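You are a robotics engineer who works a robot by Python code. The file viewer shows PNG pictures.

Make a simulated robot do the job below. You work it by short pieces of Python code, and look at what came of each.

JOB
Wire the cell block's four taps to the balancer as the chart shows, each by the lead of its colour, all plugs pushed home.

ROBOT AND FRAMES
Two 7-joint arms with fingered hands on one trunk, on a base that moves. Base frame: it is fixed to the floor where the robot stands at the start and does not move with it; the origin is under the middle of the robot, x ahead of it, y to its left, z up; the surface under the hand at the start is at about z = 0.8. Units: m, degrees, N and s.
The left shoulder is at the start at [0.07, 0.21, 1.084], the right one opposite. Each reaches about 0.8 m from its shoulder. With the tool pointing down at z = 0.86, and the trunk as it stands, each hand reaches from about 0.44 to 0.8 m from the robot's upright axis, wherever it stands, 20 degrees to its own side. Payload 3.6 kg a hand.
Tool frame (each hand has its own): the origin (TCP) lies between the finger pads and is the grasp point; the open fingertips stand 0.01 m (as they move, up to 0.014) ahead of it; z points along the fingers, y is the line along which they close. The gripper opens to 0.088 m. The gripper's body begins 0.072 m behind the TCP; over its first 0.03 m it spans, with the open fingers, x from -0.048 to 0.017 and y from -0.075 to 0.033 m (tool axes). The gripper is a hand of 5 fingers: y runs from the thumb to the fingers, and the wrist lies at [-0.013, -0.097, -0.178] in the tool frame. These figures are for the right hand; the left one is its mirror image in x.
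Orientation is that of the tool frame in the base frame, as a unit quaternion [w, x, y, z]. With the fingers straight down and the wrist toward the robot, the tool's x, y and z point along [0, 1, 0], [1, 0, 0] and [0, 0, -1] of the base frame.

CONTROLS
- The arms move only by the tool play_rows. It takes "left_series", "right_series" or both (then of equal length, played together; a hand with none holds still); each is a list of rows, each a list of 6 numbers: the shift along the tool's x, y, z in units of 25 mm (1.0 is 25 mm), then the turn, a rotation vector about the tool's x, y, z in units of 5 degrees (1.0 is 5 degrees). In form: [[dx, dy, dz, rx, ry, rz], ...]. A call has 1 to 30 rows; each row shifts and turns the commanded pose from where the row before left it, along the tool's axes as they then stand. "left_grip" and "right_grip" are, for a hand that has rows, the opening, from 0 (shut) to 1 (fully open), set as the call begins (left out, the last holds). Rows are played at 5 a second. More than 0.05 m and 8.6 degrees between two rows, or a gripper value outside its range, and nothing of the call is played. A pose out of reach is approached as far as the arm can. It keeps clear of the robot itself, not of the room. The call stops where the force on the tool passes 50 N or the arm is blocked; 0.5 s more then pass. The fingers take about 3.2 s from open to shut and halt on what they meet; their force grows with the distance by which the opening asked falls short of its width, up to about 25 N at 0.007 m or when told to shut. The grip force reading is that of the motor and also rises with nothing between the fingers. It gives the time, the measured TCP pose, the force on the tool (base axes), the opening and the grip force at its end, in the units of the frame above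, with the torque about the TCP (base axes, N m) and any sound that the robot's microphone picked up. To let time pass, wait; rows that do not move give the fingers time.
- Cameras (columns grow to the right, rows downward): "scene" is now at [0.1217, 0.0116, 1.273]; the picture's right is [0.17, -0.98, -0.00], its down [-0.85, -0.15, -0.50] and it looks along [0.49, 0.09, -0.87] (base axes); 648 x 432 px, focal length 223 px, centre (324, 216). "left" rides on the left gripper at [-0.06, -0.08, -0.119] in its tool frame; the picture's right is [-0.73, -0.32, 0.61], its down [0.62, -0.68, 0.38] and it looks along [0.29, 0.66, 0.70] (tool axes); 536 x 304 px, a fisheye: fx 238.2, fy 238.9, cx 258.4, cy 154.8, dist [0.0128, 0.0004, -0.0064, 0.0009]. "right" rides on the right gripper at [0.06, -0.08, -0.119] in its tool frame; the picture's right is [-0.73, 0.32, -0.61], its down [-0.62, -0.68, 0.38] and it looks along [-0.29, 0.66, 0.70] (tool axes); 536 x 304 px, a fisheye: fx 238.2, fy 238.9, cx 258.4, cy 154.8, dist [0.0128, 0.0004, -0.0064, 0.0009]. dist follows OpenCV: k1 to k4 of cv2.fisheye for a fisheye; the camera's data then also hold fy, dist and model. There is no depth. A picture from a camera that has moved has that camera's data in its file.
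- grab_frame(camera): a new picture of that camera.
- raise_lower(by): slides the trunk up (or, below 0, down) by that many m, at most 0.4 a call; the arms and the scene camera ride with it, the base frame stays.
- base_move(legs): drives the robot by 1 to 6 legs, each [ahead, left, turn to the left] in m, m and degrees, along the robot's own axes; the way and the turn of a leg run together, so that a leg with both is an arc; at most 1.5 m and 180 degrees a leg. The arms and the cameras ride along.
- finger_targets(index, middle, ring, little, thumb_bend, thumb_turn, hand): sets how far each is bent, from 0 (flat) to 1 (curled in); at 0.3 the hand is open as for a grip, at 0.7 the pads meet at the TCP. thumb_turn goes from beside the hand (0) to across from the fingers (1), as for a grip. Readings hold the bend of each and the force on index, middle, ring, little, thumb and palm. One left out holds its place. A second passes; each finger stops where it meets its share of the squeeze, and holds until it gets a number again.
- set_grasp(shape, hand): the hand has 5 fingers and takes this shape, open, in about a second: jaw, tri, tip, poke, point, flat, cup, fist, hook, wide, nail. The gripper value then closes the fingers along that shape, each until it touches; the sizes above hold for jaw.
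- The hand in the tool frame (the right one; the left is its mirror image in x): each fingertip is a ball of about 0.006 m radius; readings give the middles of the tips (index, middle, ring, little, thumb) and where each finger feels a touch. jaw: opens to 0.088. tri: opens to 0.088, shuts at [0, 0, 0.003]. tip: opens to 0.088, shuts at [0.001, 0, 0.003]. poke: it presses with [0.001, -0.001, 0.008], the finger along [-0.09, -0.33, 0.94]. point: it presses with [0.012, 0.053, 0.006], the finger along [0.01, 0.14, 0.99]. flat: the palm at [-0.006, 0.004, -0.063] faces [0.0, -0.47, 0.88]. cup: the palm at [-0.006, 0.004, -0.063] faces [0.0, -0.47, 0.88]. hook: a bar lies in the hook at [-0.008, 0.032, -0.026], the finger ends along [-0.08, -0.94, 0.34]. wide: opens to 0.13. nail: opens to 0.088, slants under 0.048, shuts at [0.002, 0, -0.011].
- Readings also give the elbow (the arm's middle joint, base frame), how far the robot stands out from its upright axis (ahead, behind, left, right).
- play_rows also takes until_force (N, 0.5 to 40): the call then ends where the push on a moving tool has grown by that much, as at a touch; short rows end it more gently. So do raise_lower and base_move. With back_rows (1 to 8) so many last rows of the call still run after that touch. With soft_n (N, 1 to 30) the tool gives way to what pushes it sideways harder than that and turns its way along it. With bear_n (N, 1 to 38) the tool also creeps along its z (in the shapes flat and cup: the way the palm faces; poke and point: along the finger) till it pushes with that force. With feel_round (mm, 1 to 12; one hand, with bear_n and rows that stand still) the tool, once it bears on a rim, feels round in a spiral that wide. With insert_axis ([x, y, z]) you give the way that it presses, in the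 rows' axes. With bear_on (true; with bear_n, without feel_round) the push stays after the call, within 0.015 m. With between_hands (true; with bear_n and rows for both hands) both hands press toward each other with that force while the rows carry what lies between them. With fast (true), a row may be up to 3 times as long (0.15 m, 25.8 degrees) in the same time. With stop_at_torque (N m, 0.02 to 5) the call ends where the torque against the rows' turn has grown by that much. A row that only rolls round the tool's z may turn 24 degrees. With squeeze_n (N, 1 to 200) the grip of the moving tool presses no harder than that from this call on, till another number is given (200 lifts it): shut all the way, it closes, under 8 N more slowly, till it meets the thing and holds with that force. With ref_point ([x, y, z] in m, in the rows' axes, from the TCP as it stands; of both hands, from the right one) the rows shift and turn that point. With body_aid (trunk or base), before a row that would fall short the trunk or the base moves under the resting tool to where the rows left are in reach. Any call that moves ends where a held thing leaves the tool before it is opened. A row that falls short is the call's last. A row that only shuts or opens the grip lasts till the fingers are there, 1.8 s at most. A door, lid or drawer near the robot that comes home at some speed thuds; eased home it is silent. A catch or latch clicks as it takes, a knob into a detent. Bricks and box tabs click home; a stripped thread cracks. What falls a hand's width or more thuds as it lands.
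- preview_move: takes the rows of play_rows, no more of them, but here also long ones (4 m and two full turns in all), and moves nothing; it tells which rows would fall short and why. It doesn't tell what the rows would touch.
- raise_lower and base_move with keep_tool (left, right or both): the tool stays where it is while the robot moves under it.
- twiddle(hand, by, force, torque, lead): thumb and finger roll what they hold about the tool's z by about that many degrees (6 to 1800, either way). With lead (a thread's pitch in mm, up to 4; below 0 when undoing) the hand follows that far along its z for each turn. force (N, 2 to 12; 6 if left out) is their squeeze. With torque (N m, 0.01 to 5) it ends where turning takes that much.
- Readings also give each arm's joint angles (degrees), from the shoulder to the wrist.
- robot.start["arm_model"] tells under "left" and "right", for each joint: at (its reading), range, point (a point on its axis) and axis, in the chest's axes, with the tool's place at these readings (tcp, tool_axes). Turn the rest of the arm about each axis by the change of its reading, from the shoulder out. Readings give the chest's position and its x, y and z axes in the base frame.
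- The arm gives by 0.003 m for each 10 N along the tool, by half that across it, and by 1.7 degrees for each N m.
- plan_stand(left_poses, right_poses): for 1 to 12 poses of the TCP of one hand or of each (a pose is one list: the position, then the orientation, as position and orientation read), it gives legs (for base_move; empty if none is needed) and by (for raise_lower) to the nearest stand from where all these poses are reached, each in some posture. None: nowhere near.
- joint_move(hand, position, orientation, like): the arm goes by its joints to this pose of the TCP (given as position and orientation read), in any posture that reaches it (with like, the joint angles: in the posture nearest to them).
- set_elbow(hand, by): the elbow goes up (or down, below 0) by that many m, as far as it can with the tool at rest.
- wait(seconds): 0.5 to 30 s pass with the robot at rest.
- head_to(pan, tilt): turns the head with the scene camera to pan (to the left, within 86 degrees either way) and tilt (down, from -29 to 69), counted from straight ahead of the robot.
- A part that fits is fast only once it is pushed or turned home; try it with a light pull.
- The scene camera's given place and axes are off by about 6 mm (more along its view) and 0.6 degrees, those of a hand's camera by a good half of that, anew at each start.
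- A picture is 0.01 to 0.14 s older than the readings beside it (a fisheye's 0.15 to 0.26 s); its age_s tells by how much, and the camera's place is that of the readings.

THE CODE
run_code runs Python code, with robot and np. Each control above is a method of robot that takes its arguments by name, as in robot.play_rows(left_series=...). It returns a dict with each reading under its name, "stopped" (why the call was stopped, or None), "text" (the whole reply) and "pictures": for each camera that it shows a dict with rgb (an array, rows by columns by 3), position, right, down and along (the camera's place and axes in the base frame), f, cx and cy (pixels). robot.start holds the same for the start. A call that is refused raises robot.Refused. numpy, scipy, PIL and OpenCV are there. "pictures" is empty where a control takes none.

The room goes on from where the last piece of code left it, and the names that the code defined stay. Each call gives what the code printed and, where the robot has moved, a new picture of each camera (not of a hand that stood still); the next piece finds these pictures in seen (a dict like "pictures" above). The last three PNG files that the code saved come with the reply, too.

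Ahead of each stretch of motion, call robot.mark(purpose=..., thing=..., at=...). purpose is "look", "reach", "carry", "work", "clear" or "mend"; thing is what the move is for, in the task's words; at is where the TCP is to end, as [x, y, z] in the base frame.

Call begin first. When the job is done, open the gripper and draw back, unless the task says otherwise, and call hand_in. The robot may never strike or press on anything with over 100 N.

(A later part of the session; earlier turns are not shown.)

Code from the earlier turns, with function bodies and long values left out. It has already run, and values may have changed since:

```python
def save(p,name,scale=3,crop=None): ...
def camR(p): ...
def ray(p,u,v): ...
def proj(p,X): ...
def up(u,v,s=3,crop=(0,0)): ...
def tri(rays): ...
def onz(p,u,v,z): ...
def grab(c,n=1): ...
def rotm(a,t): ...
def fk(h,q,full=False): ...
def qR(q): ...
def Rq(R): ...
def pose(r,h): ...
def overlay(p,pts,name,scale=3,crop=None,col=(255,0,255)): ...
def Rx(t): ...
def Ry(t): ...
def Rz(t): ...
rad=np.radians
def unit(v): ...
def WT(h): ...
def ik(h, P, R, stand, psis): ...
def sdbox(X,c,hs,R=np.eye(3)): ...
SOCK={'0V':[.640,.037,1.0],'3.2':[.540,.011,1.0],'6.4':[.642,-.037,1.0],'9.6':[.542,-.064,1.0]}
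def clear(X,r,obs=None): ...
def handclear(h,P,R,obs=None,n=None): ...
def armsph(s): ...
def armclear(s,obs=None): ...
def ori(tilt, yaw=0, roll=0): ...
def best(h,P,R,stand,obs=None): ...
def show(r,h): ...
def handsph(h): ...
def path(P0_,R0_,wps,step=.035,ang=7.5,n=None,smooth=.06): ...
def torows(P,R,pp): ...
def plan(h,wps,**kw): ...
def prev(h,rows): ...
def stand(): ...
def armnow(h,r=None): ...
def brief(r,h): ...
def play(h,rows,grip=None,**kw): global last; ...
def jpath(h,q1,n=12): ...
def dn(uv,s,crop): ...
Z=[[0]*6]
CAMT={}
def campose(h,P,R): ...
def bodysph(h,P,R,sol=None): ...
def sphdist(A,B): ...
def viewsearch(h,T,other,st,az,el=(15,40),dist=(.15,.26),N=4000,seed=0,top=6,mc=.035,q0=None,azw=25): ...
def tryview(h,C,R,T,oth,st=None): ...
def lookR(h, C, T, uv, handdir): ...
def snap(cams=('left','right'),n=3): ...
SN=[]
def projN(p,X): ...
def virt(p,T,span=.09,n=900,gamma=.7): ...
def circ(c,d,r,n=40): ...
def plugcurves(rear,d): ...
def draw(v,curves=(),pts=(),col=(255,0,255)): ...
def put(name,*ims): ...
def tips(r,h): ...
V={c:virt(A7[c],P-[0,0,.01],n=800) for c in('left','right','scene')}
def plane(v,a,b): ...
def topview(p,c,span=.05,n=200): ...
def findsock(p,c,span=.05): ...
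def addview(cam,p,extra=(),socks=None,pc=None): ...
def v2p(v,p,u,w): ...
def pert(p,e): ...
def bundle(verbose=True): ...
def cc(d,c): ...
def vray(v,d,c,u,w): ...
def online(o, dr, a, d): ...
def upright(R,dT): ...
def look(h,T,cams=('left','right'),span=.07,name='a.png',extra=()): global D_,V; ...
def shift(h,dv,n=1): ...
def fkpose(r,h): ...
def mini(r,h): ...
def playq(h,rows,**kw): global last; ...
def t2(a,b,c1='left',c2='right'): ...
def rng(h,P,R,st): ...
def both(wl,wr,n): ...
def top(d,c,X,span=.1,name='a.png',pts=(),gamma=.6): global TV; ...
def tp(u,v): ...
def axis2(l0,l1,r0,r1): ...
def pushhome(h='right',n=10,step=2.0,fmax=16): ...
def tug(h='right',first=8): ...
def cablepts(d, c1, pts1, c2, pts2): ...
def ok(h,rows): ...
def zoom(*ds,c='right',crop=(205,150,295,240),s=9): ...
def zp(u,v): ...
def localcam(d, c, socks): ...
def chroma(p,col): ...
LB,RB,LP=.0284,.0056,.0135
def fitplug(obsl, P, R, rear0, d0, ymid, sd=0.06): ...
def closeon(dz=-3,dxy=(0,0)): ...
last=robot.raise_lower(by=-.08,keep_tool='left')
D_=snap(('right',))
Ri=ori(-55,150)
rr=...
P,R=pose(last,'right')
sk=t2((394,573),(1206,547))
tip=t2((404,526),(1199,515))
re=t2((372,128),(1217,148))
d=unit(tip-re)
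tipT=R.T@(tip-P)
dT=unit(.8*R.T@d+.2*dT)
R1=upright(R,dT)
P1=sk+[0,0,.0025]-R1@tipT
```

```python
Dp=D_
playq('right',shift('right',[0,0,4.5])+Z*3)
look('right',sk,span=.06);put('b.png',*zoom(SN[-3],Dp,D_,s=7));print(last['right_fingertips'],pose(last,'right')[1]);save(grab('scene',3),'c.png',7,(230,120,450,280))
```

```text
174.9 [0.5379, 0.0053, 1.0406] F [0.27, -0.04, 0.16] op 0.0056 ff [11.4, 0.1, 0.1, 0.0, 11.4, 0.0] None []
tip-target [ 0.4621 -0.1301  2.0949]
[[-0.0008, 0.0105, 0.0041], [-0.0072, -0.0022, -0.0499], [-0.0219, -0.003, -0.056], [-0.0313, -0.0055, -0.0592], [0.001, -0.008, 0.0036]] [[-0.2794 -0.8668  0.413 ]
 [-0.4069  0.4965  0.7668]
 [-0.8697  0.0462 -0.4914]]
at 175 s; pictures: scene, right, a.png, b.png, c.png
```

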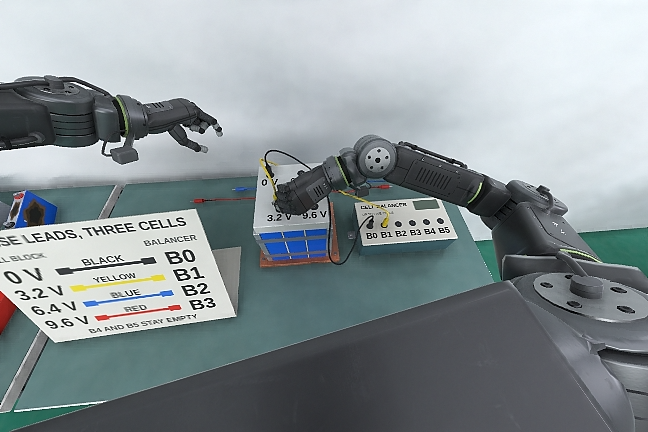

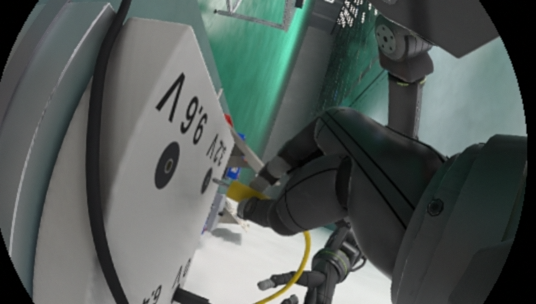

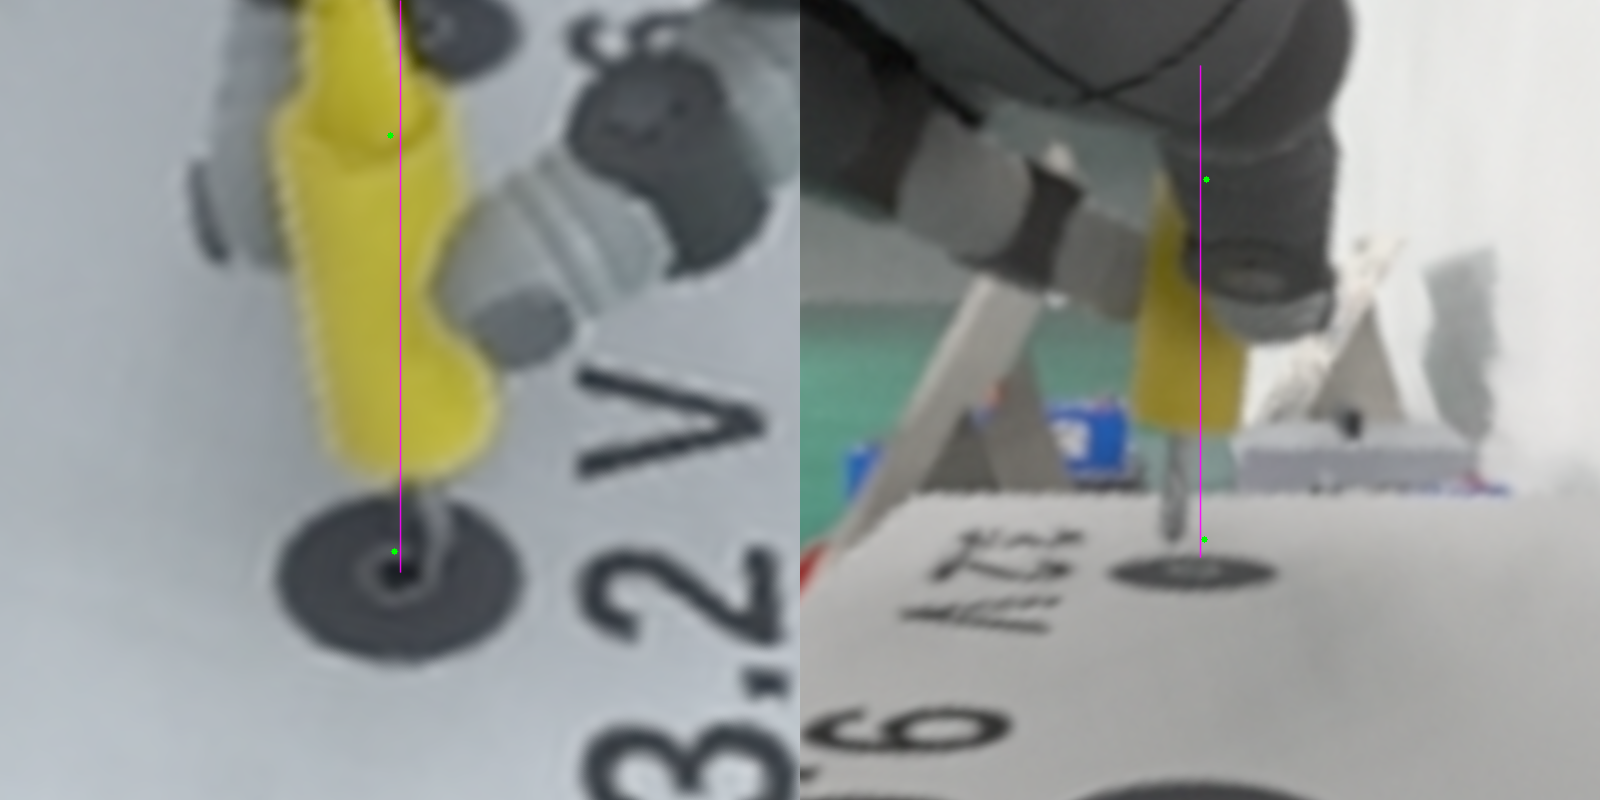

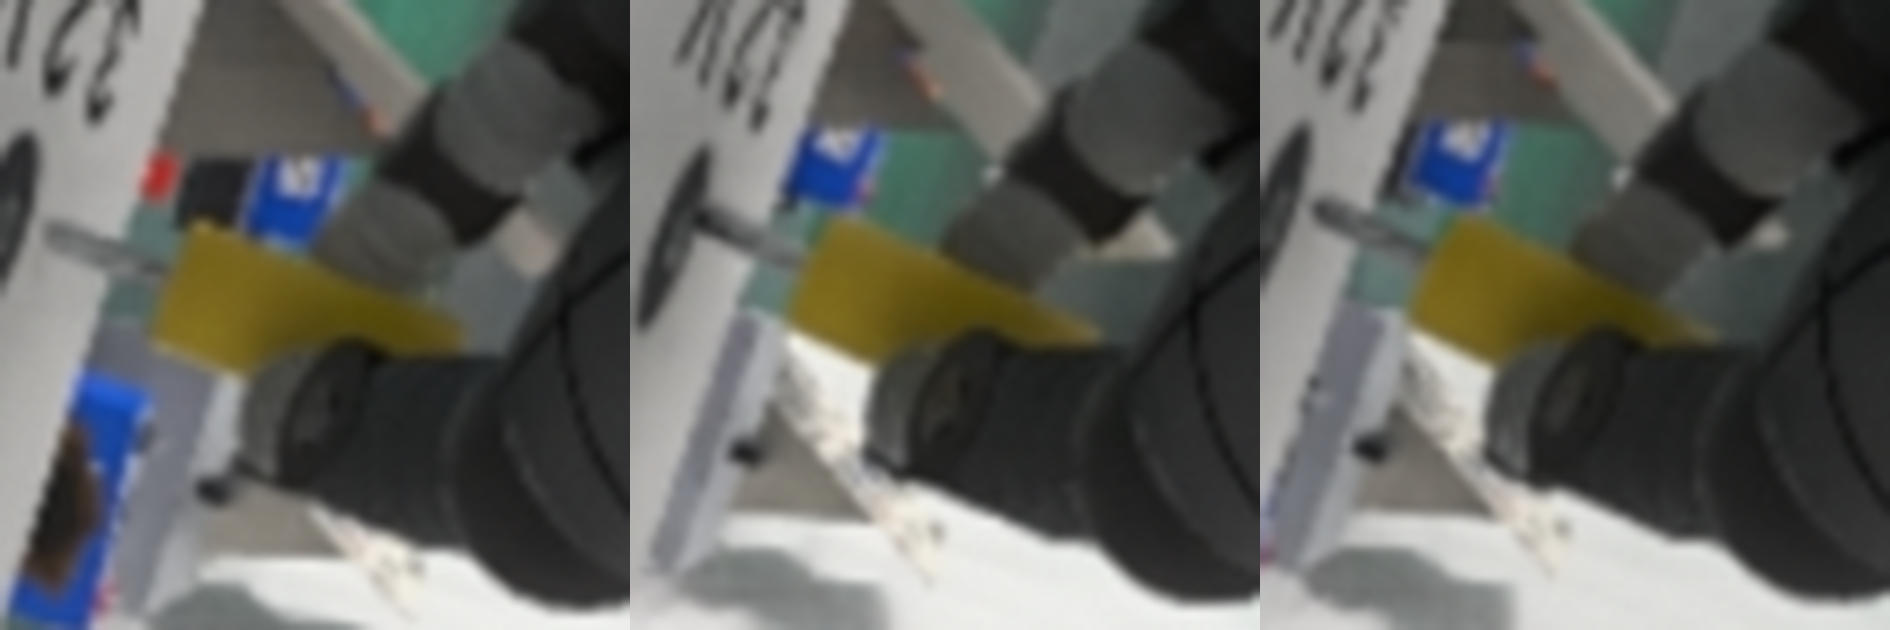

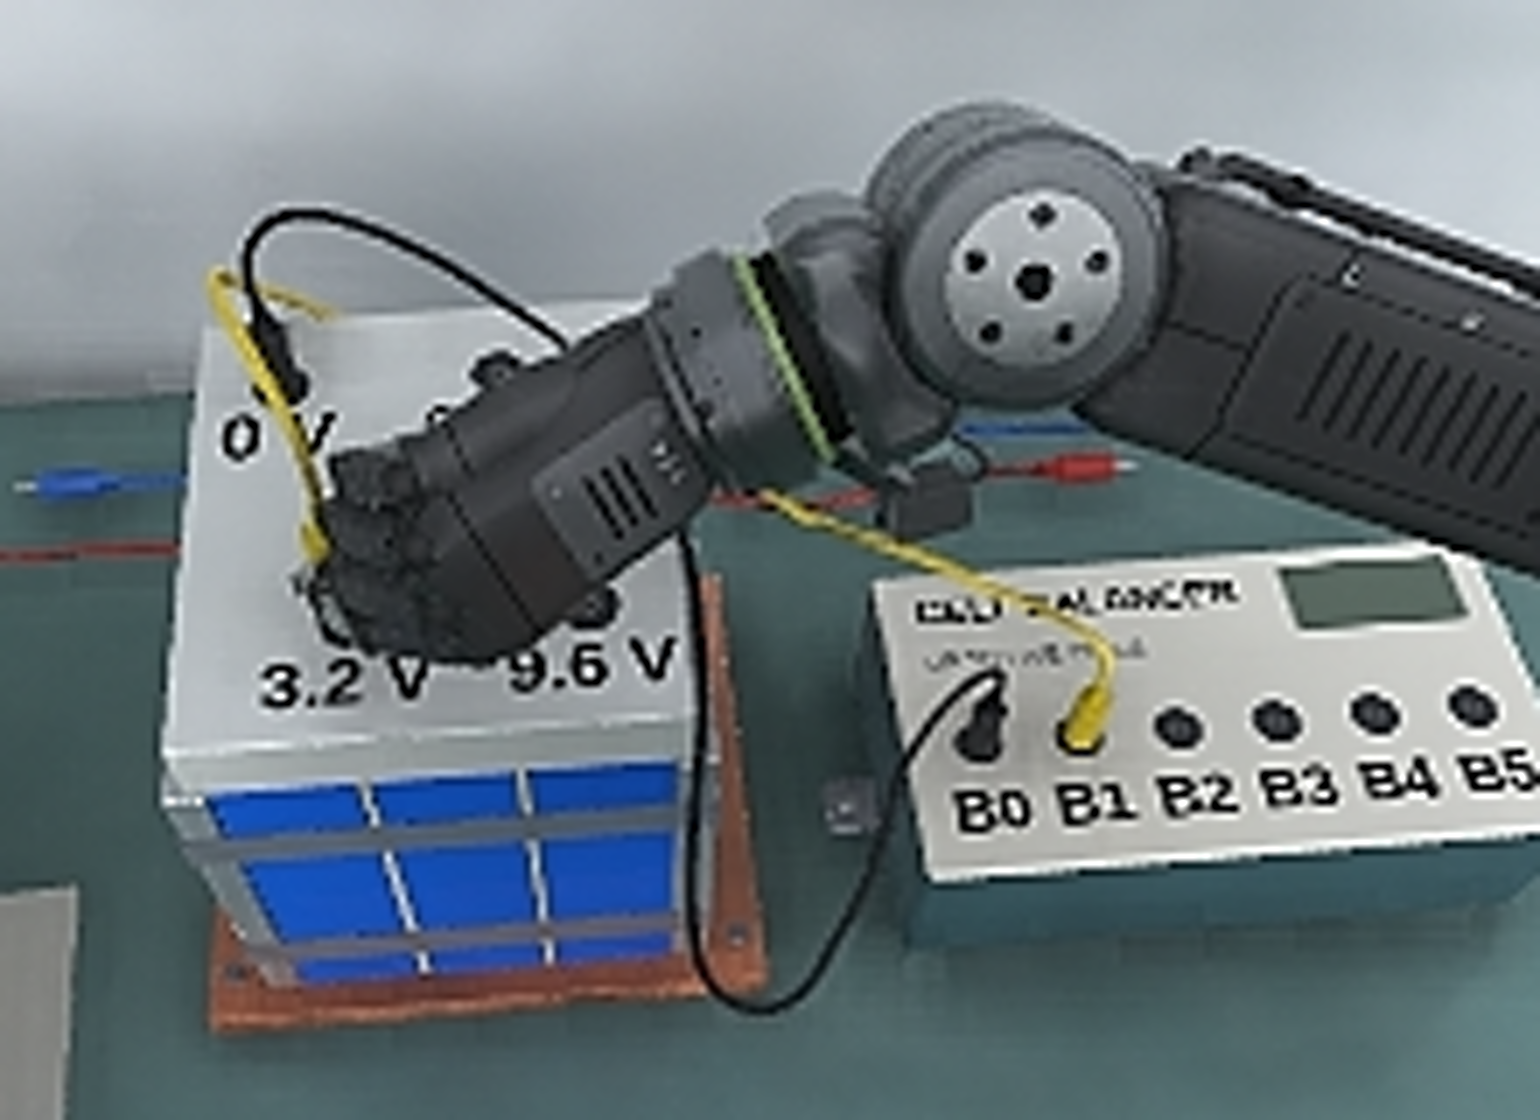

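```python
P,R=pose(last,'right');sk=t2((400,572),(1193,569));tip=t2((428,554),(1173,540));print((tip-sk)*1000)
d=unit([-.098,0,-1]);tipT=R.T@(tip-P);dT=R.T@d;R1=upright(R,dT);P1=sk+[0,0,.002]-R1@tipT
print(handclear('right',P1-[0,0,.021],R1,n=13),P1-[0,0,.021]+R1@CAMT['right'][0])
playq('right',torows(P,R,path(P,R,[(P1,R1)],n=2))+Z*3)
look('right',sk,span=.06)
```

```text
[-2.2748  1.0321  3.1037]
(0.025, 'block', 6) [ 0.5399 -0.151   1.0221]
176.0 [0.5374, 0.0027, 1.0413] F [0.35, -0.36, -0.34] op 0.0056 ff [11.6, 0.0, 0.0, 0.1, 11.4, 0.0] None []
tip-target [ 0.3204 -1.5457  3.7105]
at 176 s; pictures: scene, right, a.png
```

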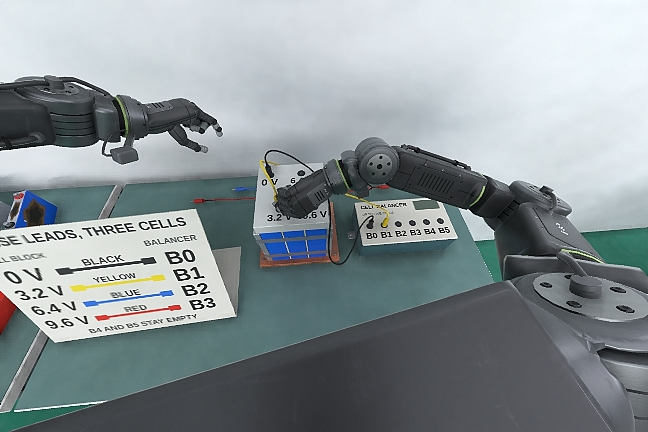

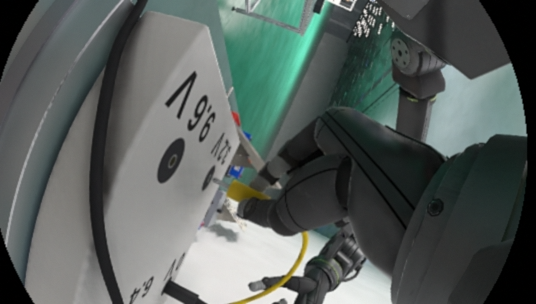

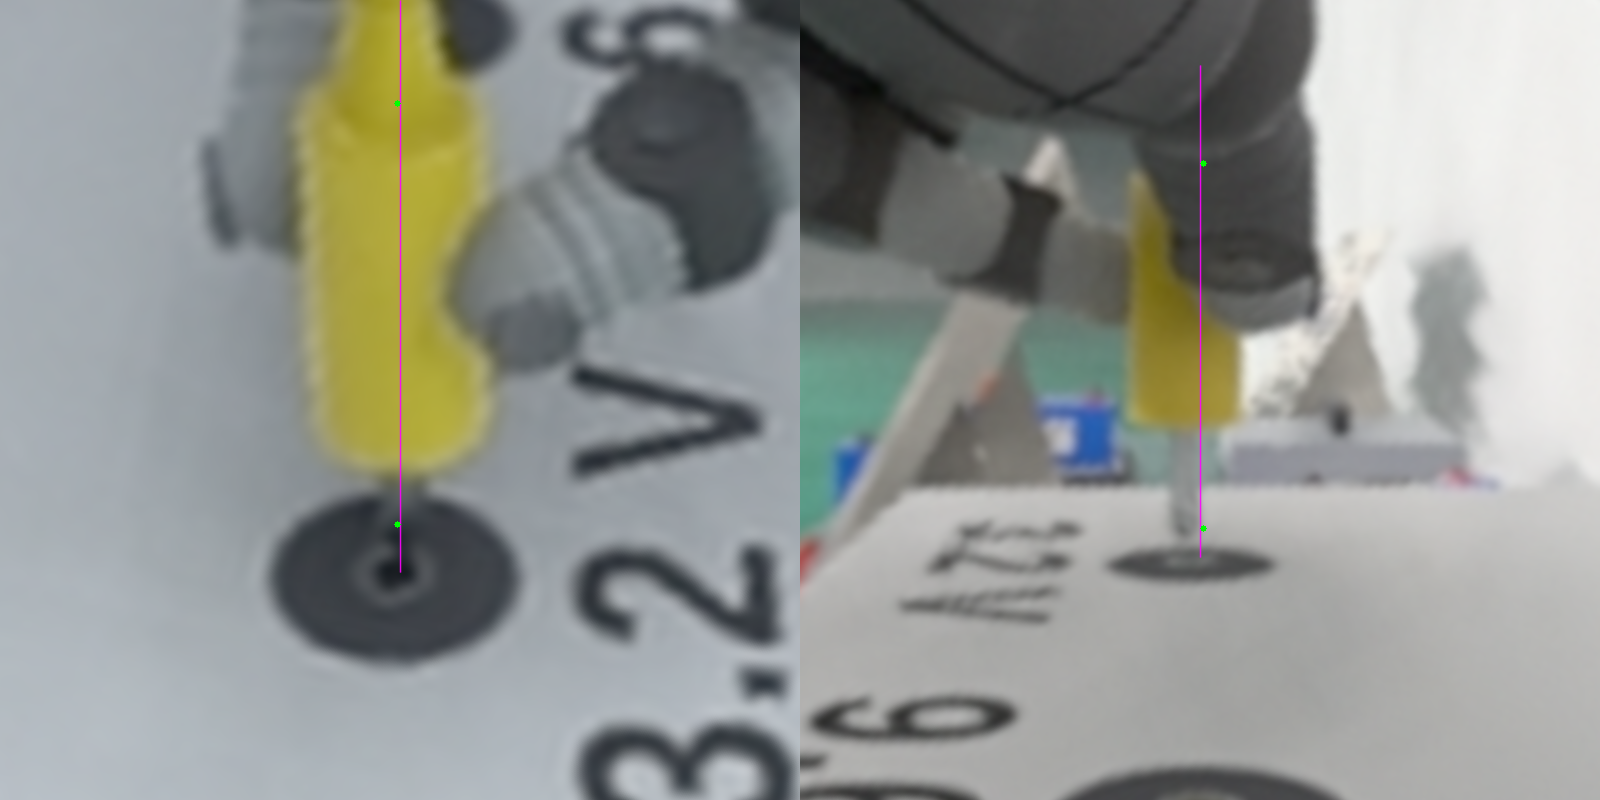

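```python
playq('right',shift('right',[.8,.7,0])+Z+shift('right',[0,0,-9],6)+Z,until_force=4)
look('right',sk,span=.06)
```

```text
178.1 [0.5375, 0.0056, 1.0349] F [-1.1, 0.9, 0.1] op 0.0058 ff [17.6, 0.1, 0.0, 0.0, 16.0, 0.0] stopped in row 8 (right hand): the force on the tool changed by as much as was asked; the commanded pose now lies on the row's line, as far along as the tool got []
tip-target [ 0.4204  1.3543 -2.6895]
at 178 s; pictures: scene, right, a.png
```

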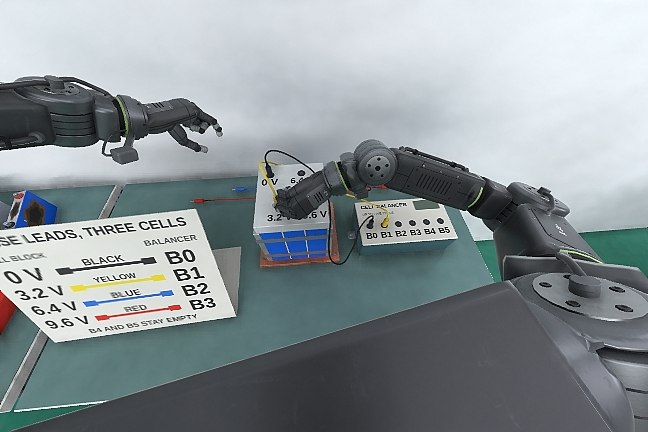

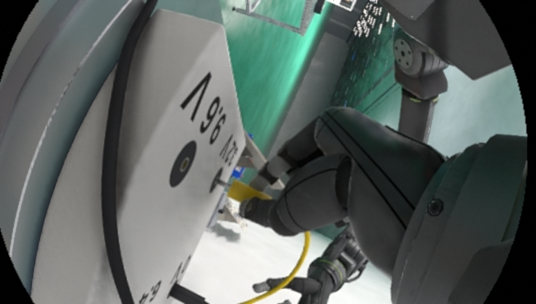

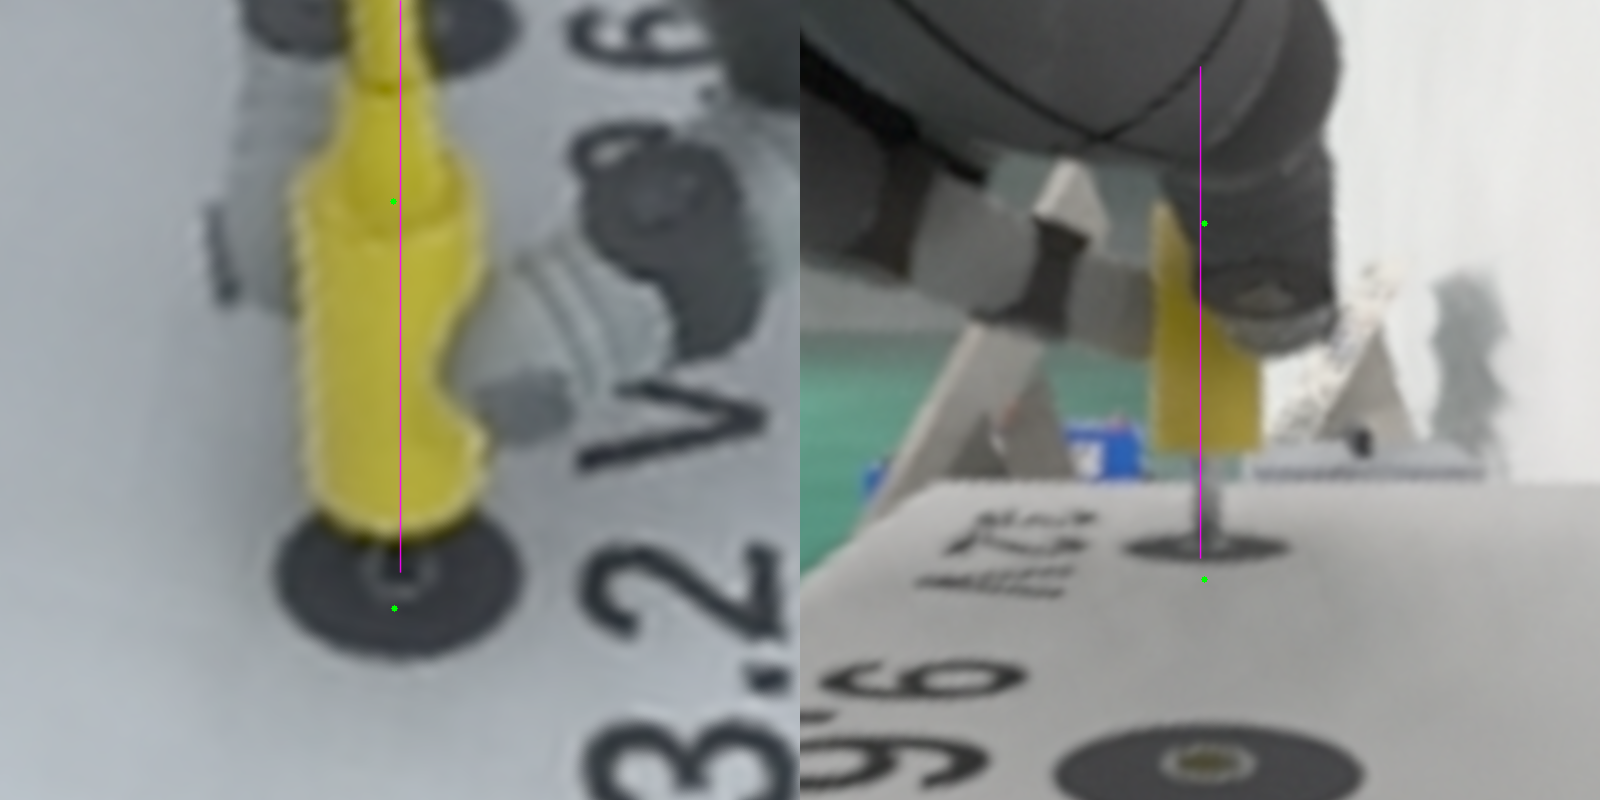

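```python
import inspect
robot.mark(purpose="work",thing="yellow lead's plug into the 3.2 V tap",at=[0.537,0.005,1.02])
playq('right',shift('right',[-.7,-.5,-7],4)+Z,until_force=9)
print(pushhome())
look('right',SOCK['3.2'])
```

```text
179.5 [0.5378, 0.0057, 1.0312] F [-0.7, 0.6, 3.1] op 0.0051 ff [22.2, 0.1, 0.1, 0.0, 21.9, 0.0] None []
180.0 [0.5358, 0.0048, 1.0297] F [-1.2, -0.4, 4.5] op 0.0049 ff [22.1, 0.1, 0.0, 0.0, 22.6, 0.0] None []
180.6 [0.5356, 0.0047, 1.0279] F [-0.6, -0.9, 8.2] op 0.0049 ff [21.7, 0.0, 0.0, 0.0, 23.3, 0.0] None []
181.1 [0.5348, 0.0043, 1.028] F [-0.7, -0.9, 11.1] op 0.0049 ff [21.1, 0.0, 0.1, 0.1, 23.3, 0.0] None []
182.7 [0.5354, -0.0009, 1.0207] F [1.9, -3.6, 0.6] op 0.0001 ff [0.0, 0.1, 0.0, 0.0, 0.0, 0.0] stopped in row 2 (right hand): the held thing left the tool; the commanded pose is now the measured one []
False
tip-target [ -1.8811  -6.9179 -17.0944]
at 183 s; pictures: scene, right, a.png
```

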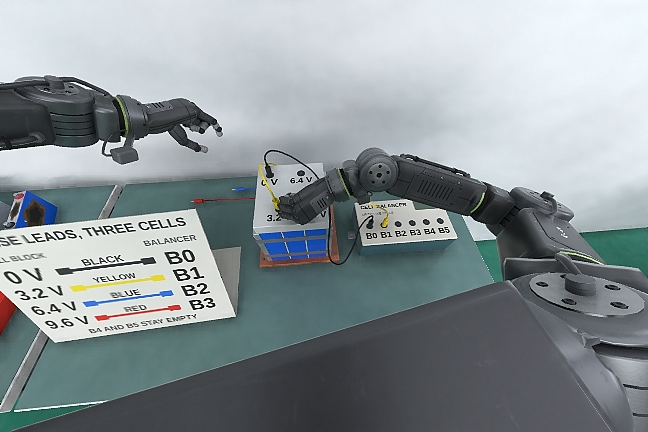

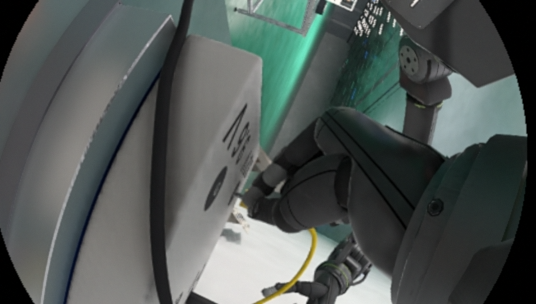

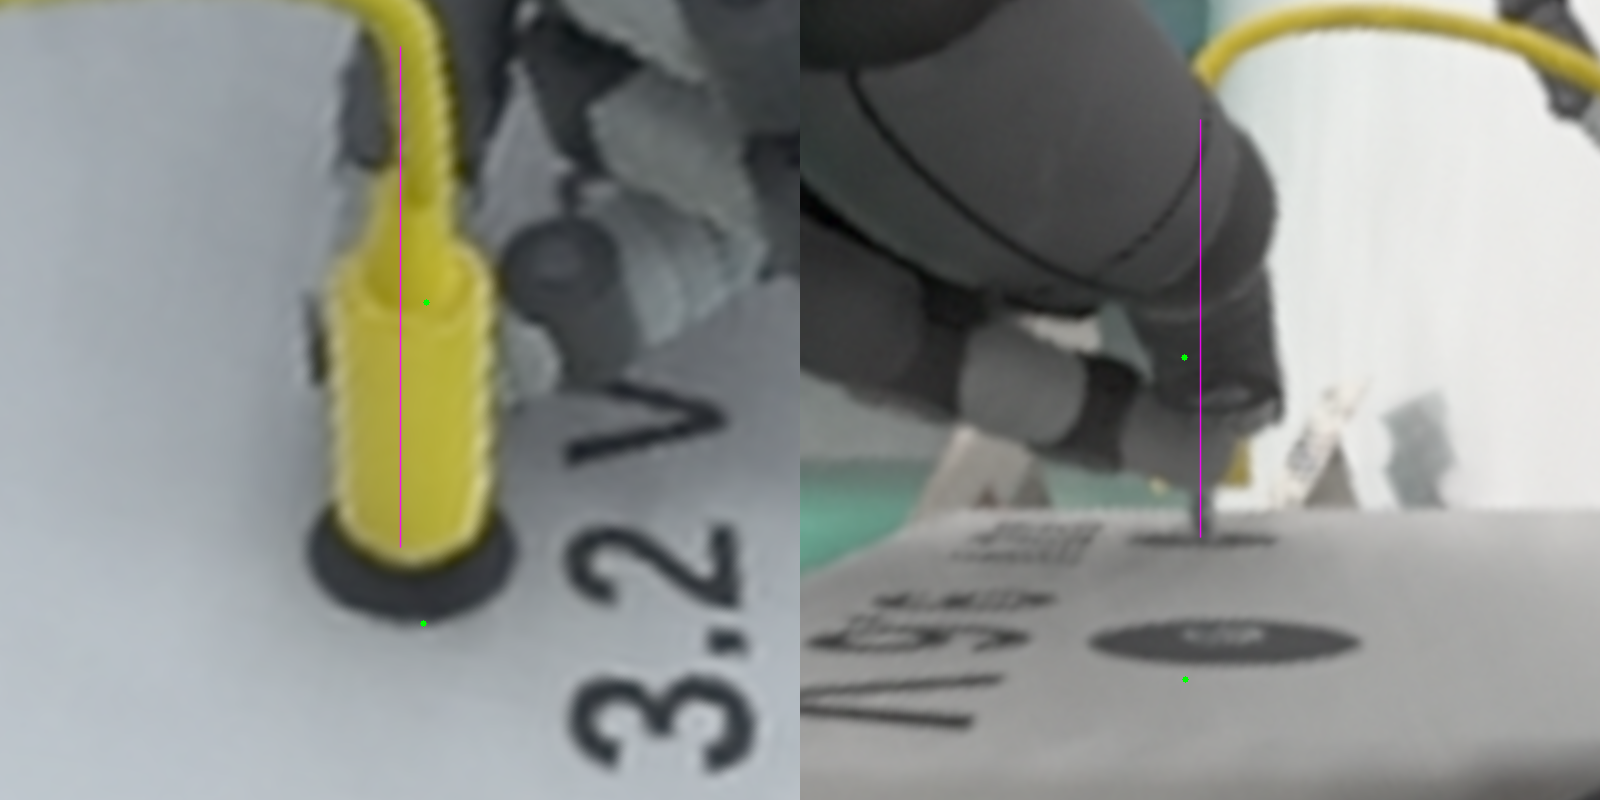

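```python
P,R=pose(last,'right')
R0=qR([0.462,-0.437,0.73,0.25]);print(np.array([0.5375,0.0056,1.0349])+R0@np.array([.0012,.002,.0056]),SOCK['3.2'])
print(R.round(3));print(R0.round(3))
print(t2((412,275),(1205,300)))
v=V['left']
for z in(1.036,1.039,1.042):print(z,projN(v,np.array([[*SOCK['3.2'][:2],z]])))
v=V['right']
for z in(1.0062,1.010,1.013):print(z,projN(v,np.array([[*SOCK['3.2'][:2],z]]))+[800,0])
print(last['right_fingertips'],last['right_touch'],last['right_contact_force'])
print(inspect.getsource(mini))
```

```text
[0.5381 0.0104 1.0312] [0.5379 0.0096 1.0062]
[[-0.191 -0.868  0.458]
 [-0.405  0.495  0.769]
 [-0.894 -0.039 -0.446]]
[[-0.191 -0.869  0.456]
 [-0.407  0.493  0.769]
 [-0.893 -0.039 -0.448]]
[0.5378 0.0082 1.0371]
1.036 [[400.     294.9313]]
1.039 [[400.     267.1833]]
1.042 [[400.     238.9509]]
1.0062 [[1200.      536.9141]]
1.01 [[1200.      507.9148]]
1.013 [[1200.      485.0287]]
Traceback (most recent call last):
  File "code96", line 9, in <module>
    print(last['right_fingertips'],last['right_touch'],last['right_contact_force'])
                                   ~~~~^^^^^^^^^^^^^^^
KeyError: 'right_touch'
at 183 s; pictures: none, as the robot has not moved
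```

```python
P,R=pose(last,'right')
G=np.array([.5381,.0102,1.032]);Pt=G-R@np.array([.0003,.0008,.0005])
robot.mark(purpose="mend",thing="yellow lead's plug in the 3.2 V tap",at=[float(x) for x in Pt])
playq('right',shift('right',[-.3,-1.5,4],2)+Z,right_grip=.24)
print(last['right_fingertips'])
rows=plan('right',[(Pt,R)],n=4)
playq('right',rows+Z*2,until_force=3)
print(last['right_fingertips'])
look('right',SOCK['3.2'])
```

```text
184.1 [0.5323, -0.001, 1.0243] F [0.6, -0.3, 0.4] op 0.021 ff [0.0, 0.1, 0.1, 0.0, 0.0, 0.0] None []
[[0.0, 0.0169, 0.0028], [-0.0082, -0.0026, -0.0397], [-0.0212, -0.0059, -0.0454], [-0.0305, -0.006, -0.0516], [-0.0007, -0.0167, 0.0023]]
rows 4 hand clearance (0.019, 'block', 15)
185.4 [0.5396, 0.0103, 1.0338] F [-0.11, -0.31, 0.2] op 0.0215 ff [0.1, 0.0, 0.0, 0.0, 0.0, 0.0] None []
[[0.0, 0.0169, 0.0028], [-0.0082, -0.0026, -0.0397], [-0.0212, -0.0059, -0.0454], [-0.0305, -0.006, -0.0516], [-0.0007, -0.0167, 0.0023]]
tip-target [ 2.2879  4.3288 -3.9896]
at 185 s; pictures: scene, right, a.png
```

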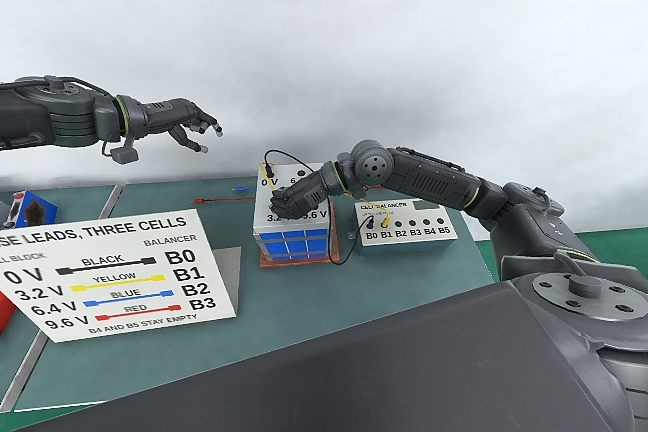

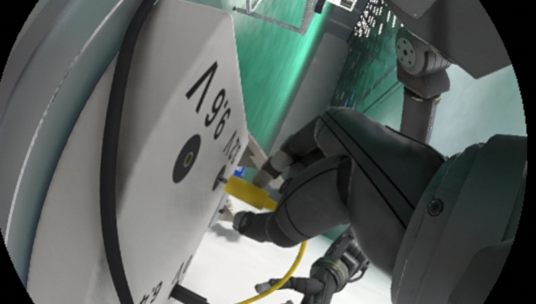

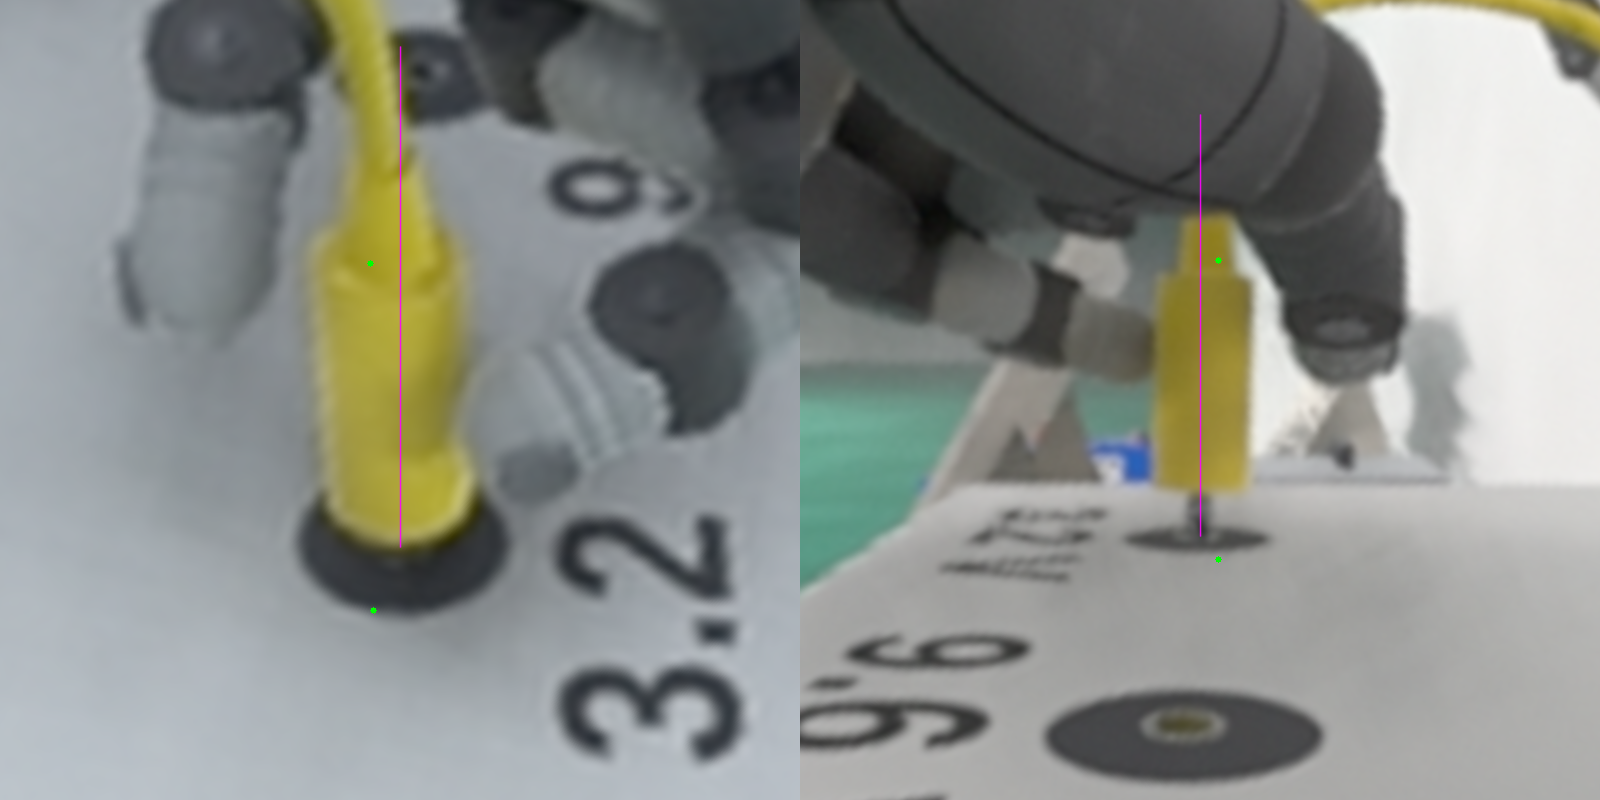

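```python
playq('right',Z*4,right_grip=0)
print(last['right_fingertips'],last.get('right_touch'))
```

```text
187.4 [0.542, 0.0148, 1.0339] F [2.08, 3.46, 0.78] op 0.006 ff [19.7, 0.1, 0.0, 0.1, 20.4, 0.0] None []
[[0.0022, 0.0037, 0.0019], [-0.0075, -0.0018, -0.0478], [-0.021, -0.0054, -0.0532], [-0.0312, -0.005, -0.0576], [0.0, -0.0032, -0.0002]] [[0.0037, 0.0058, -0.0043], None, None, None, [0.0006, -0.0028, -0.0061]]
at 187 s; pictures: scene, right
```

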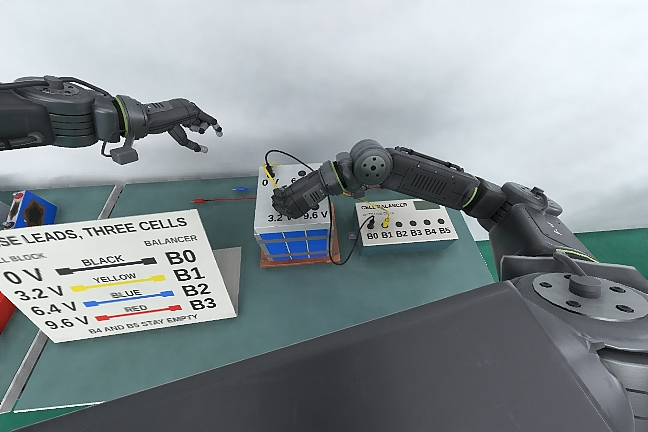

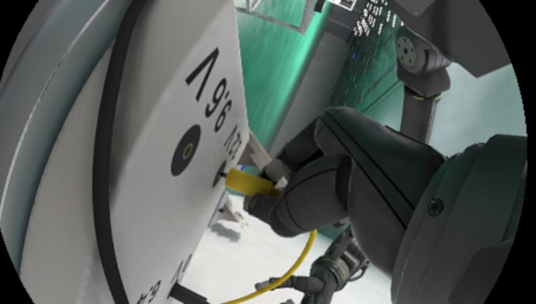

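```python
look('right',SOCK['3.2']);print(last['text'])
```

```text
tip-target [ 4.7189  8.7821 -3.8944]
time_s: 187.4
left_position: [0.655, 0.145, 1.0985]
left_orientation: [0.177, 0.916, 0.352, 0.07]
left_contact_force: [0.0, -0.4, -0.5]
left_mean force: [0.06, 0.09, 0.11]
left_moment: [0.01, -0.01, 0.04]
left_opening: 0.03
left_grip_force: 0.1
left_shape: tip
left_bend: [0.55, 0.93, 0.95, 0.96, 0.57, 1.0]
left_finger forces: [0.1, 0.0, 0.0, 0.1, 0.0, 0.0]
left_fingertips: [[-0.0004, 0.0216, 0.0036], [0.0079, -0.0023, -0.0393], [0.0208, -0.0058, -0.0469], [0.0299, -0.0069, -0.0524], [0.0, -0.0219, 0.0023]]
left_joint angles: [133.9, 41.5, -147.0, 105.1, 14.4, 16.9, 93.2]
left_elbow: [0.3142, 0.368, 1.3583]
right_position: [0.542, 0.0148, 1.0339]
right_orientation: [0.463, -0.436, 0.73, 0.25]
right_contact_force: [4.9, 8.7, 1.5]
right_mean force: [2.08, 3.46, 0.78]
right_moment: [0.06, 0.06, 0.01]
right_opening: 0.006
right_grip_force: 25.2
right_shape: tip
right_bend: [0.71, 1.0, 1.0, 1.0, 0.68, 1.0]
right_finger forces: [19.7, 0.1, 0.0, 0.1, 20.4, 0.0]
right_fingertips: [[0.0022, 0.0037, 0.0019], [-0.0075, -0.0018, -0.0478], [-0.021, -0.0054, -0.0532], [-0.0312, -0.005, -0.0576], [0.0, -0.0032, -0.0002]]
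right_touch: [[0.0037, 0.0058, -0.0043], -, -, -, [0.0006, -0.0028, -0.0061]]
right_joint angles: [45.2, 47.5, -55.1, 126.9, 94.9, -43.0, -105.6]
right_elbow: [0.4599, -0.44, 1.0621]
right joints allow a turn about the tool's z of: [190.0, -160.0]
trunk travel left (down, up): [-0.745, 0.195]
robot x, y, heading: [0.1405, -0.076, 12.1]
stands out: [0.592, 0.267, 0.482, 0.493]
chest position: [0.1435, -0.0762, 1.2095]
chest axes: [[0.9785, 0.2063, -0.004], [-0.2063, 0.9785, -0.0017], [0.0036, 0.0025, 1.0]]
head pan, tilt: [-14.9, 58.0]
at 187 s; pictures: a.png
```

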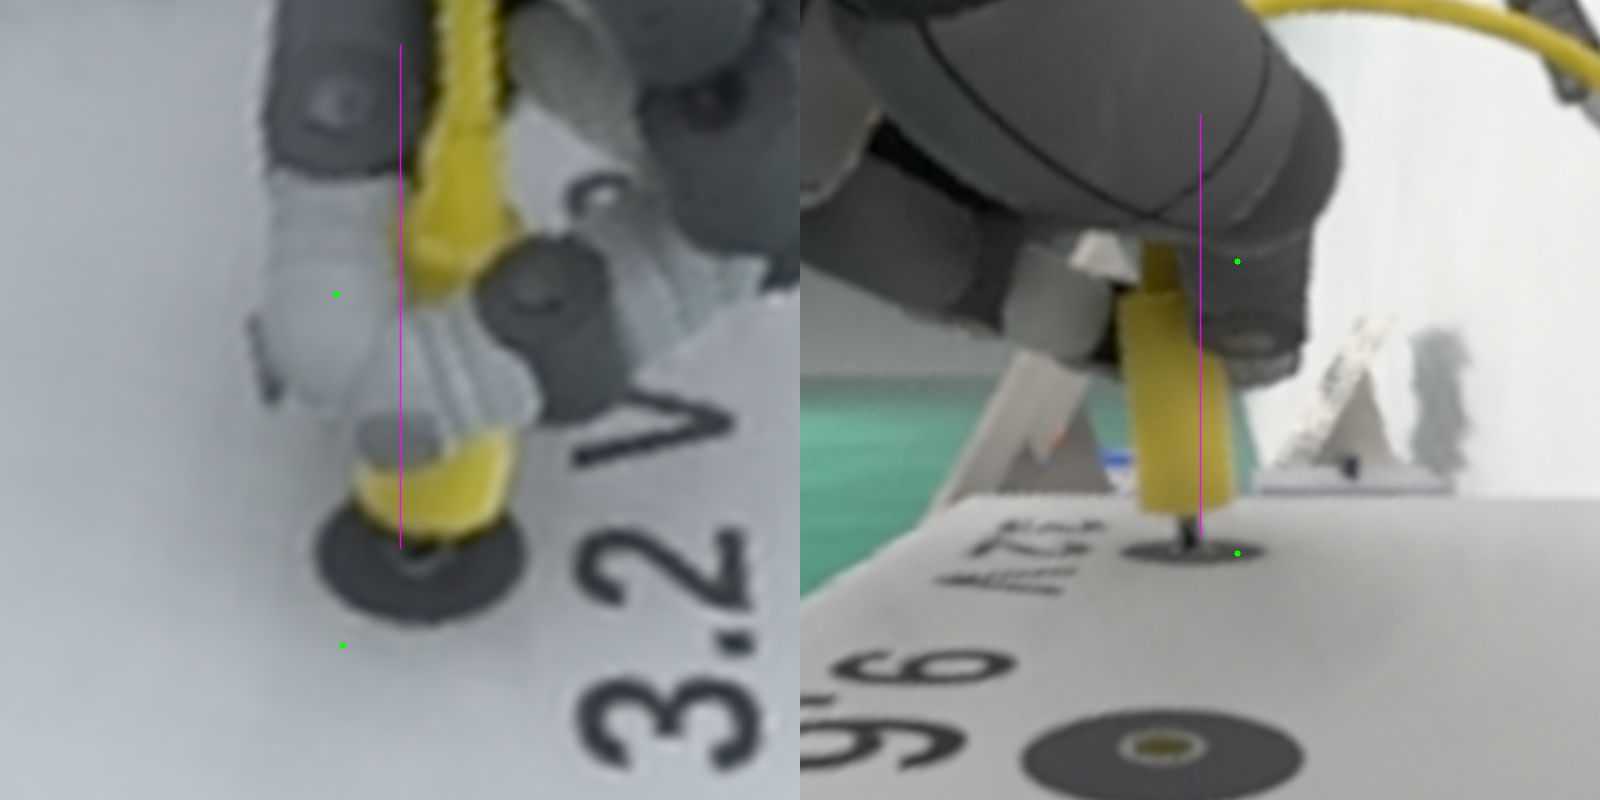

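```python
playq('right',shift('right',[3.2,5.7,0],2)+Z*2)
print(last['right_fingertips'],last.get('right_touch'),last['right_contact_force'])
for i in range(3):
    F=np.array(last['right_contact_force'])
    if np.hypot(*F[:2])<1.2 or last['stopped']:break
    dv=np.clip(F[:2]*.7,-2.5,2.5)
    playq('right',shift('right',[dv[0],dv[1],0])+Z*2)
    print(last['right_fingertips'],last.get('right_touch'),last['right_contact_force'])
look('right',SOCK['3.2'])
```

```text
188.3 [0.5446, 0.0176, 1.0335] F [1.26, 2.23, 0.43] op 0.0057 ff [2.4, 0.0, 0.1, 0.0, 0.0, 0.1] None []
[[0.0027, 0.0029, 0.0006], [-0.0081, -0.0002, -0.0487], [-0.0212, -0.0036, -0.0548], [-0.0314, -0.0053, -0.0594], [-0.0019, -0.0022, 0.0]] [[0.0029, 0.0086, -0.013], None, None, None, None] [-0.1, 1.9, 0.0]
189.0 [0.5435, 0.0187, 1.0337] F [0.34, 2.2, -0.11] op 0.0056 ff [5.1, 0.0, 0.0, 0.1, 0.2, 0.1] None []
[[0.0025, 0.0019, 0.0005], [-0.0081, -0.0002, -0.0487], [-0.0212, -0.0036, -0.0548], [-0.0314, -0.0053, -0.0594], [-0.0042, -0.0007, -0.0013]] [[0.0031, 0.007, -0.011], None, None, None, None] [-0.7, 1.1, -0.4]
189.7 [0.543, 0.0192, 1.0337] F [0.18, 1.85, -0.18] op 0.0052 ff [5.3, 0.0, 0.1, 0.0, 0.2, 0.0] None []
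[[0.0025, 0.0019, 0.0005], [-0.0081, -0.0002, -0.0487], [-0.0212, -0.0036, -0.0548], [-0.0314, -0.0053, -0.0594], [-0.0042, -0.0007, -0.0013]] [[0.0026, 0.0077, -0.0122], None, None, None, None] [-0.1, 1.9, 0.0]
190.9 [0.5422, 0.0202, 1.0343] F [0.08, 0.71, 0.25] op 0.0036 ff [1.9, 0.1, 0.0, 0.0, 0.5, 0.1] None []
[[0.0016, 0.0028, 0.0019], [-0.008, -0.0006, -0.0493], [-0.0216, -0.0035, -0.0559], [-0.0314, -0.0053, -0.0594], [-0.004, -0.0027, -0.0004]] [[0.0022, 0.0082, -0.0134], None, None, None, [-0.0001, -0.0061, -0.0152]] [-0.6, -0.9, 1.6]
tip-target [ 4.9294 14.1537 -3.4975]
at 191 s; pictures: scene, right, a.png
```

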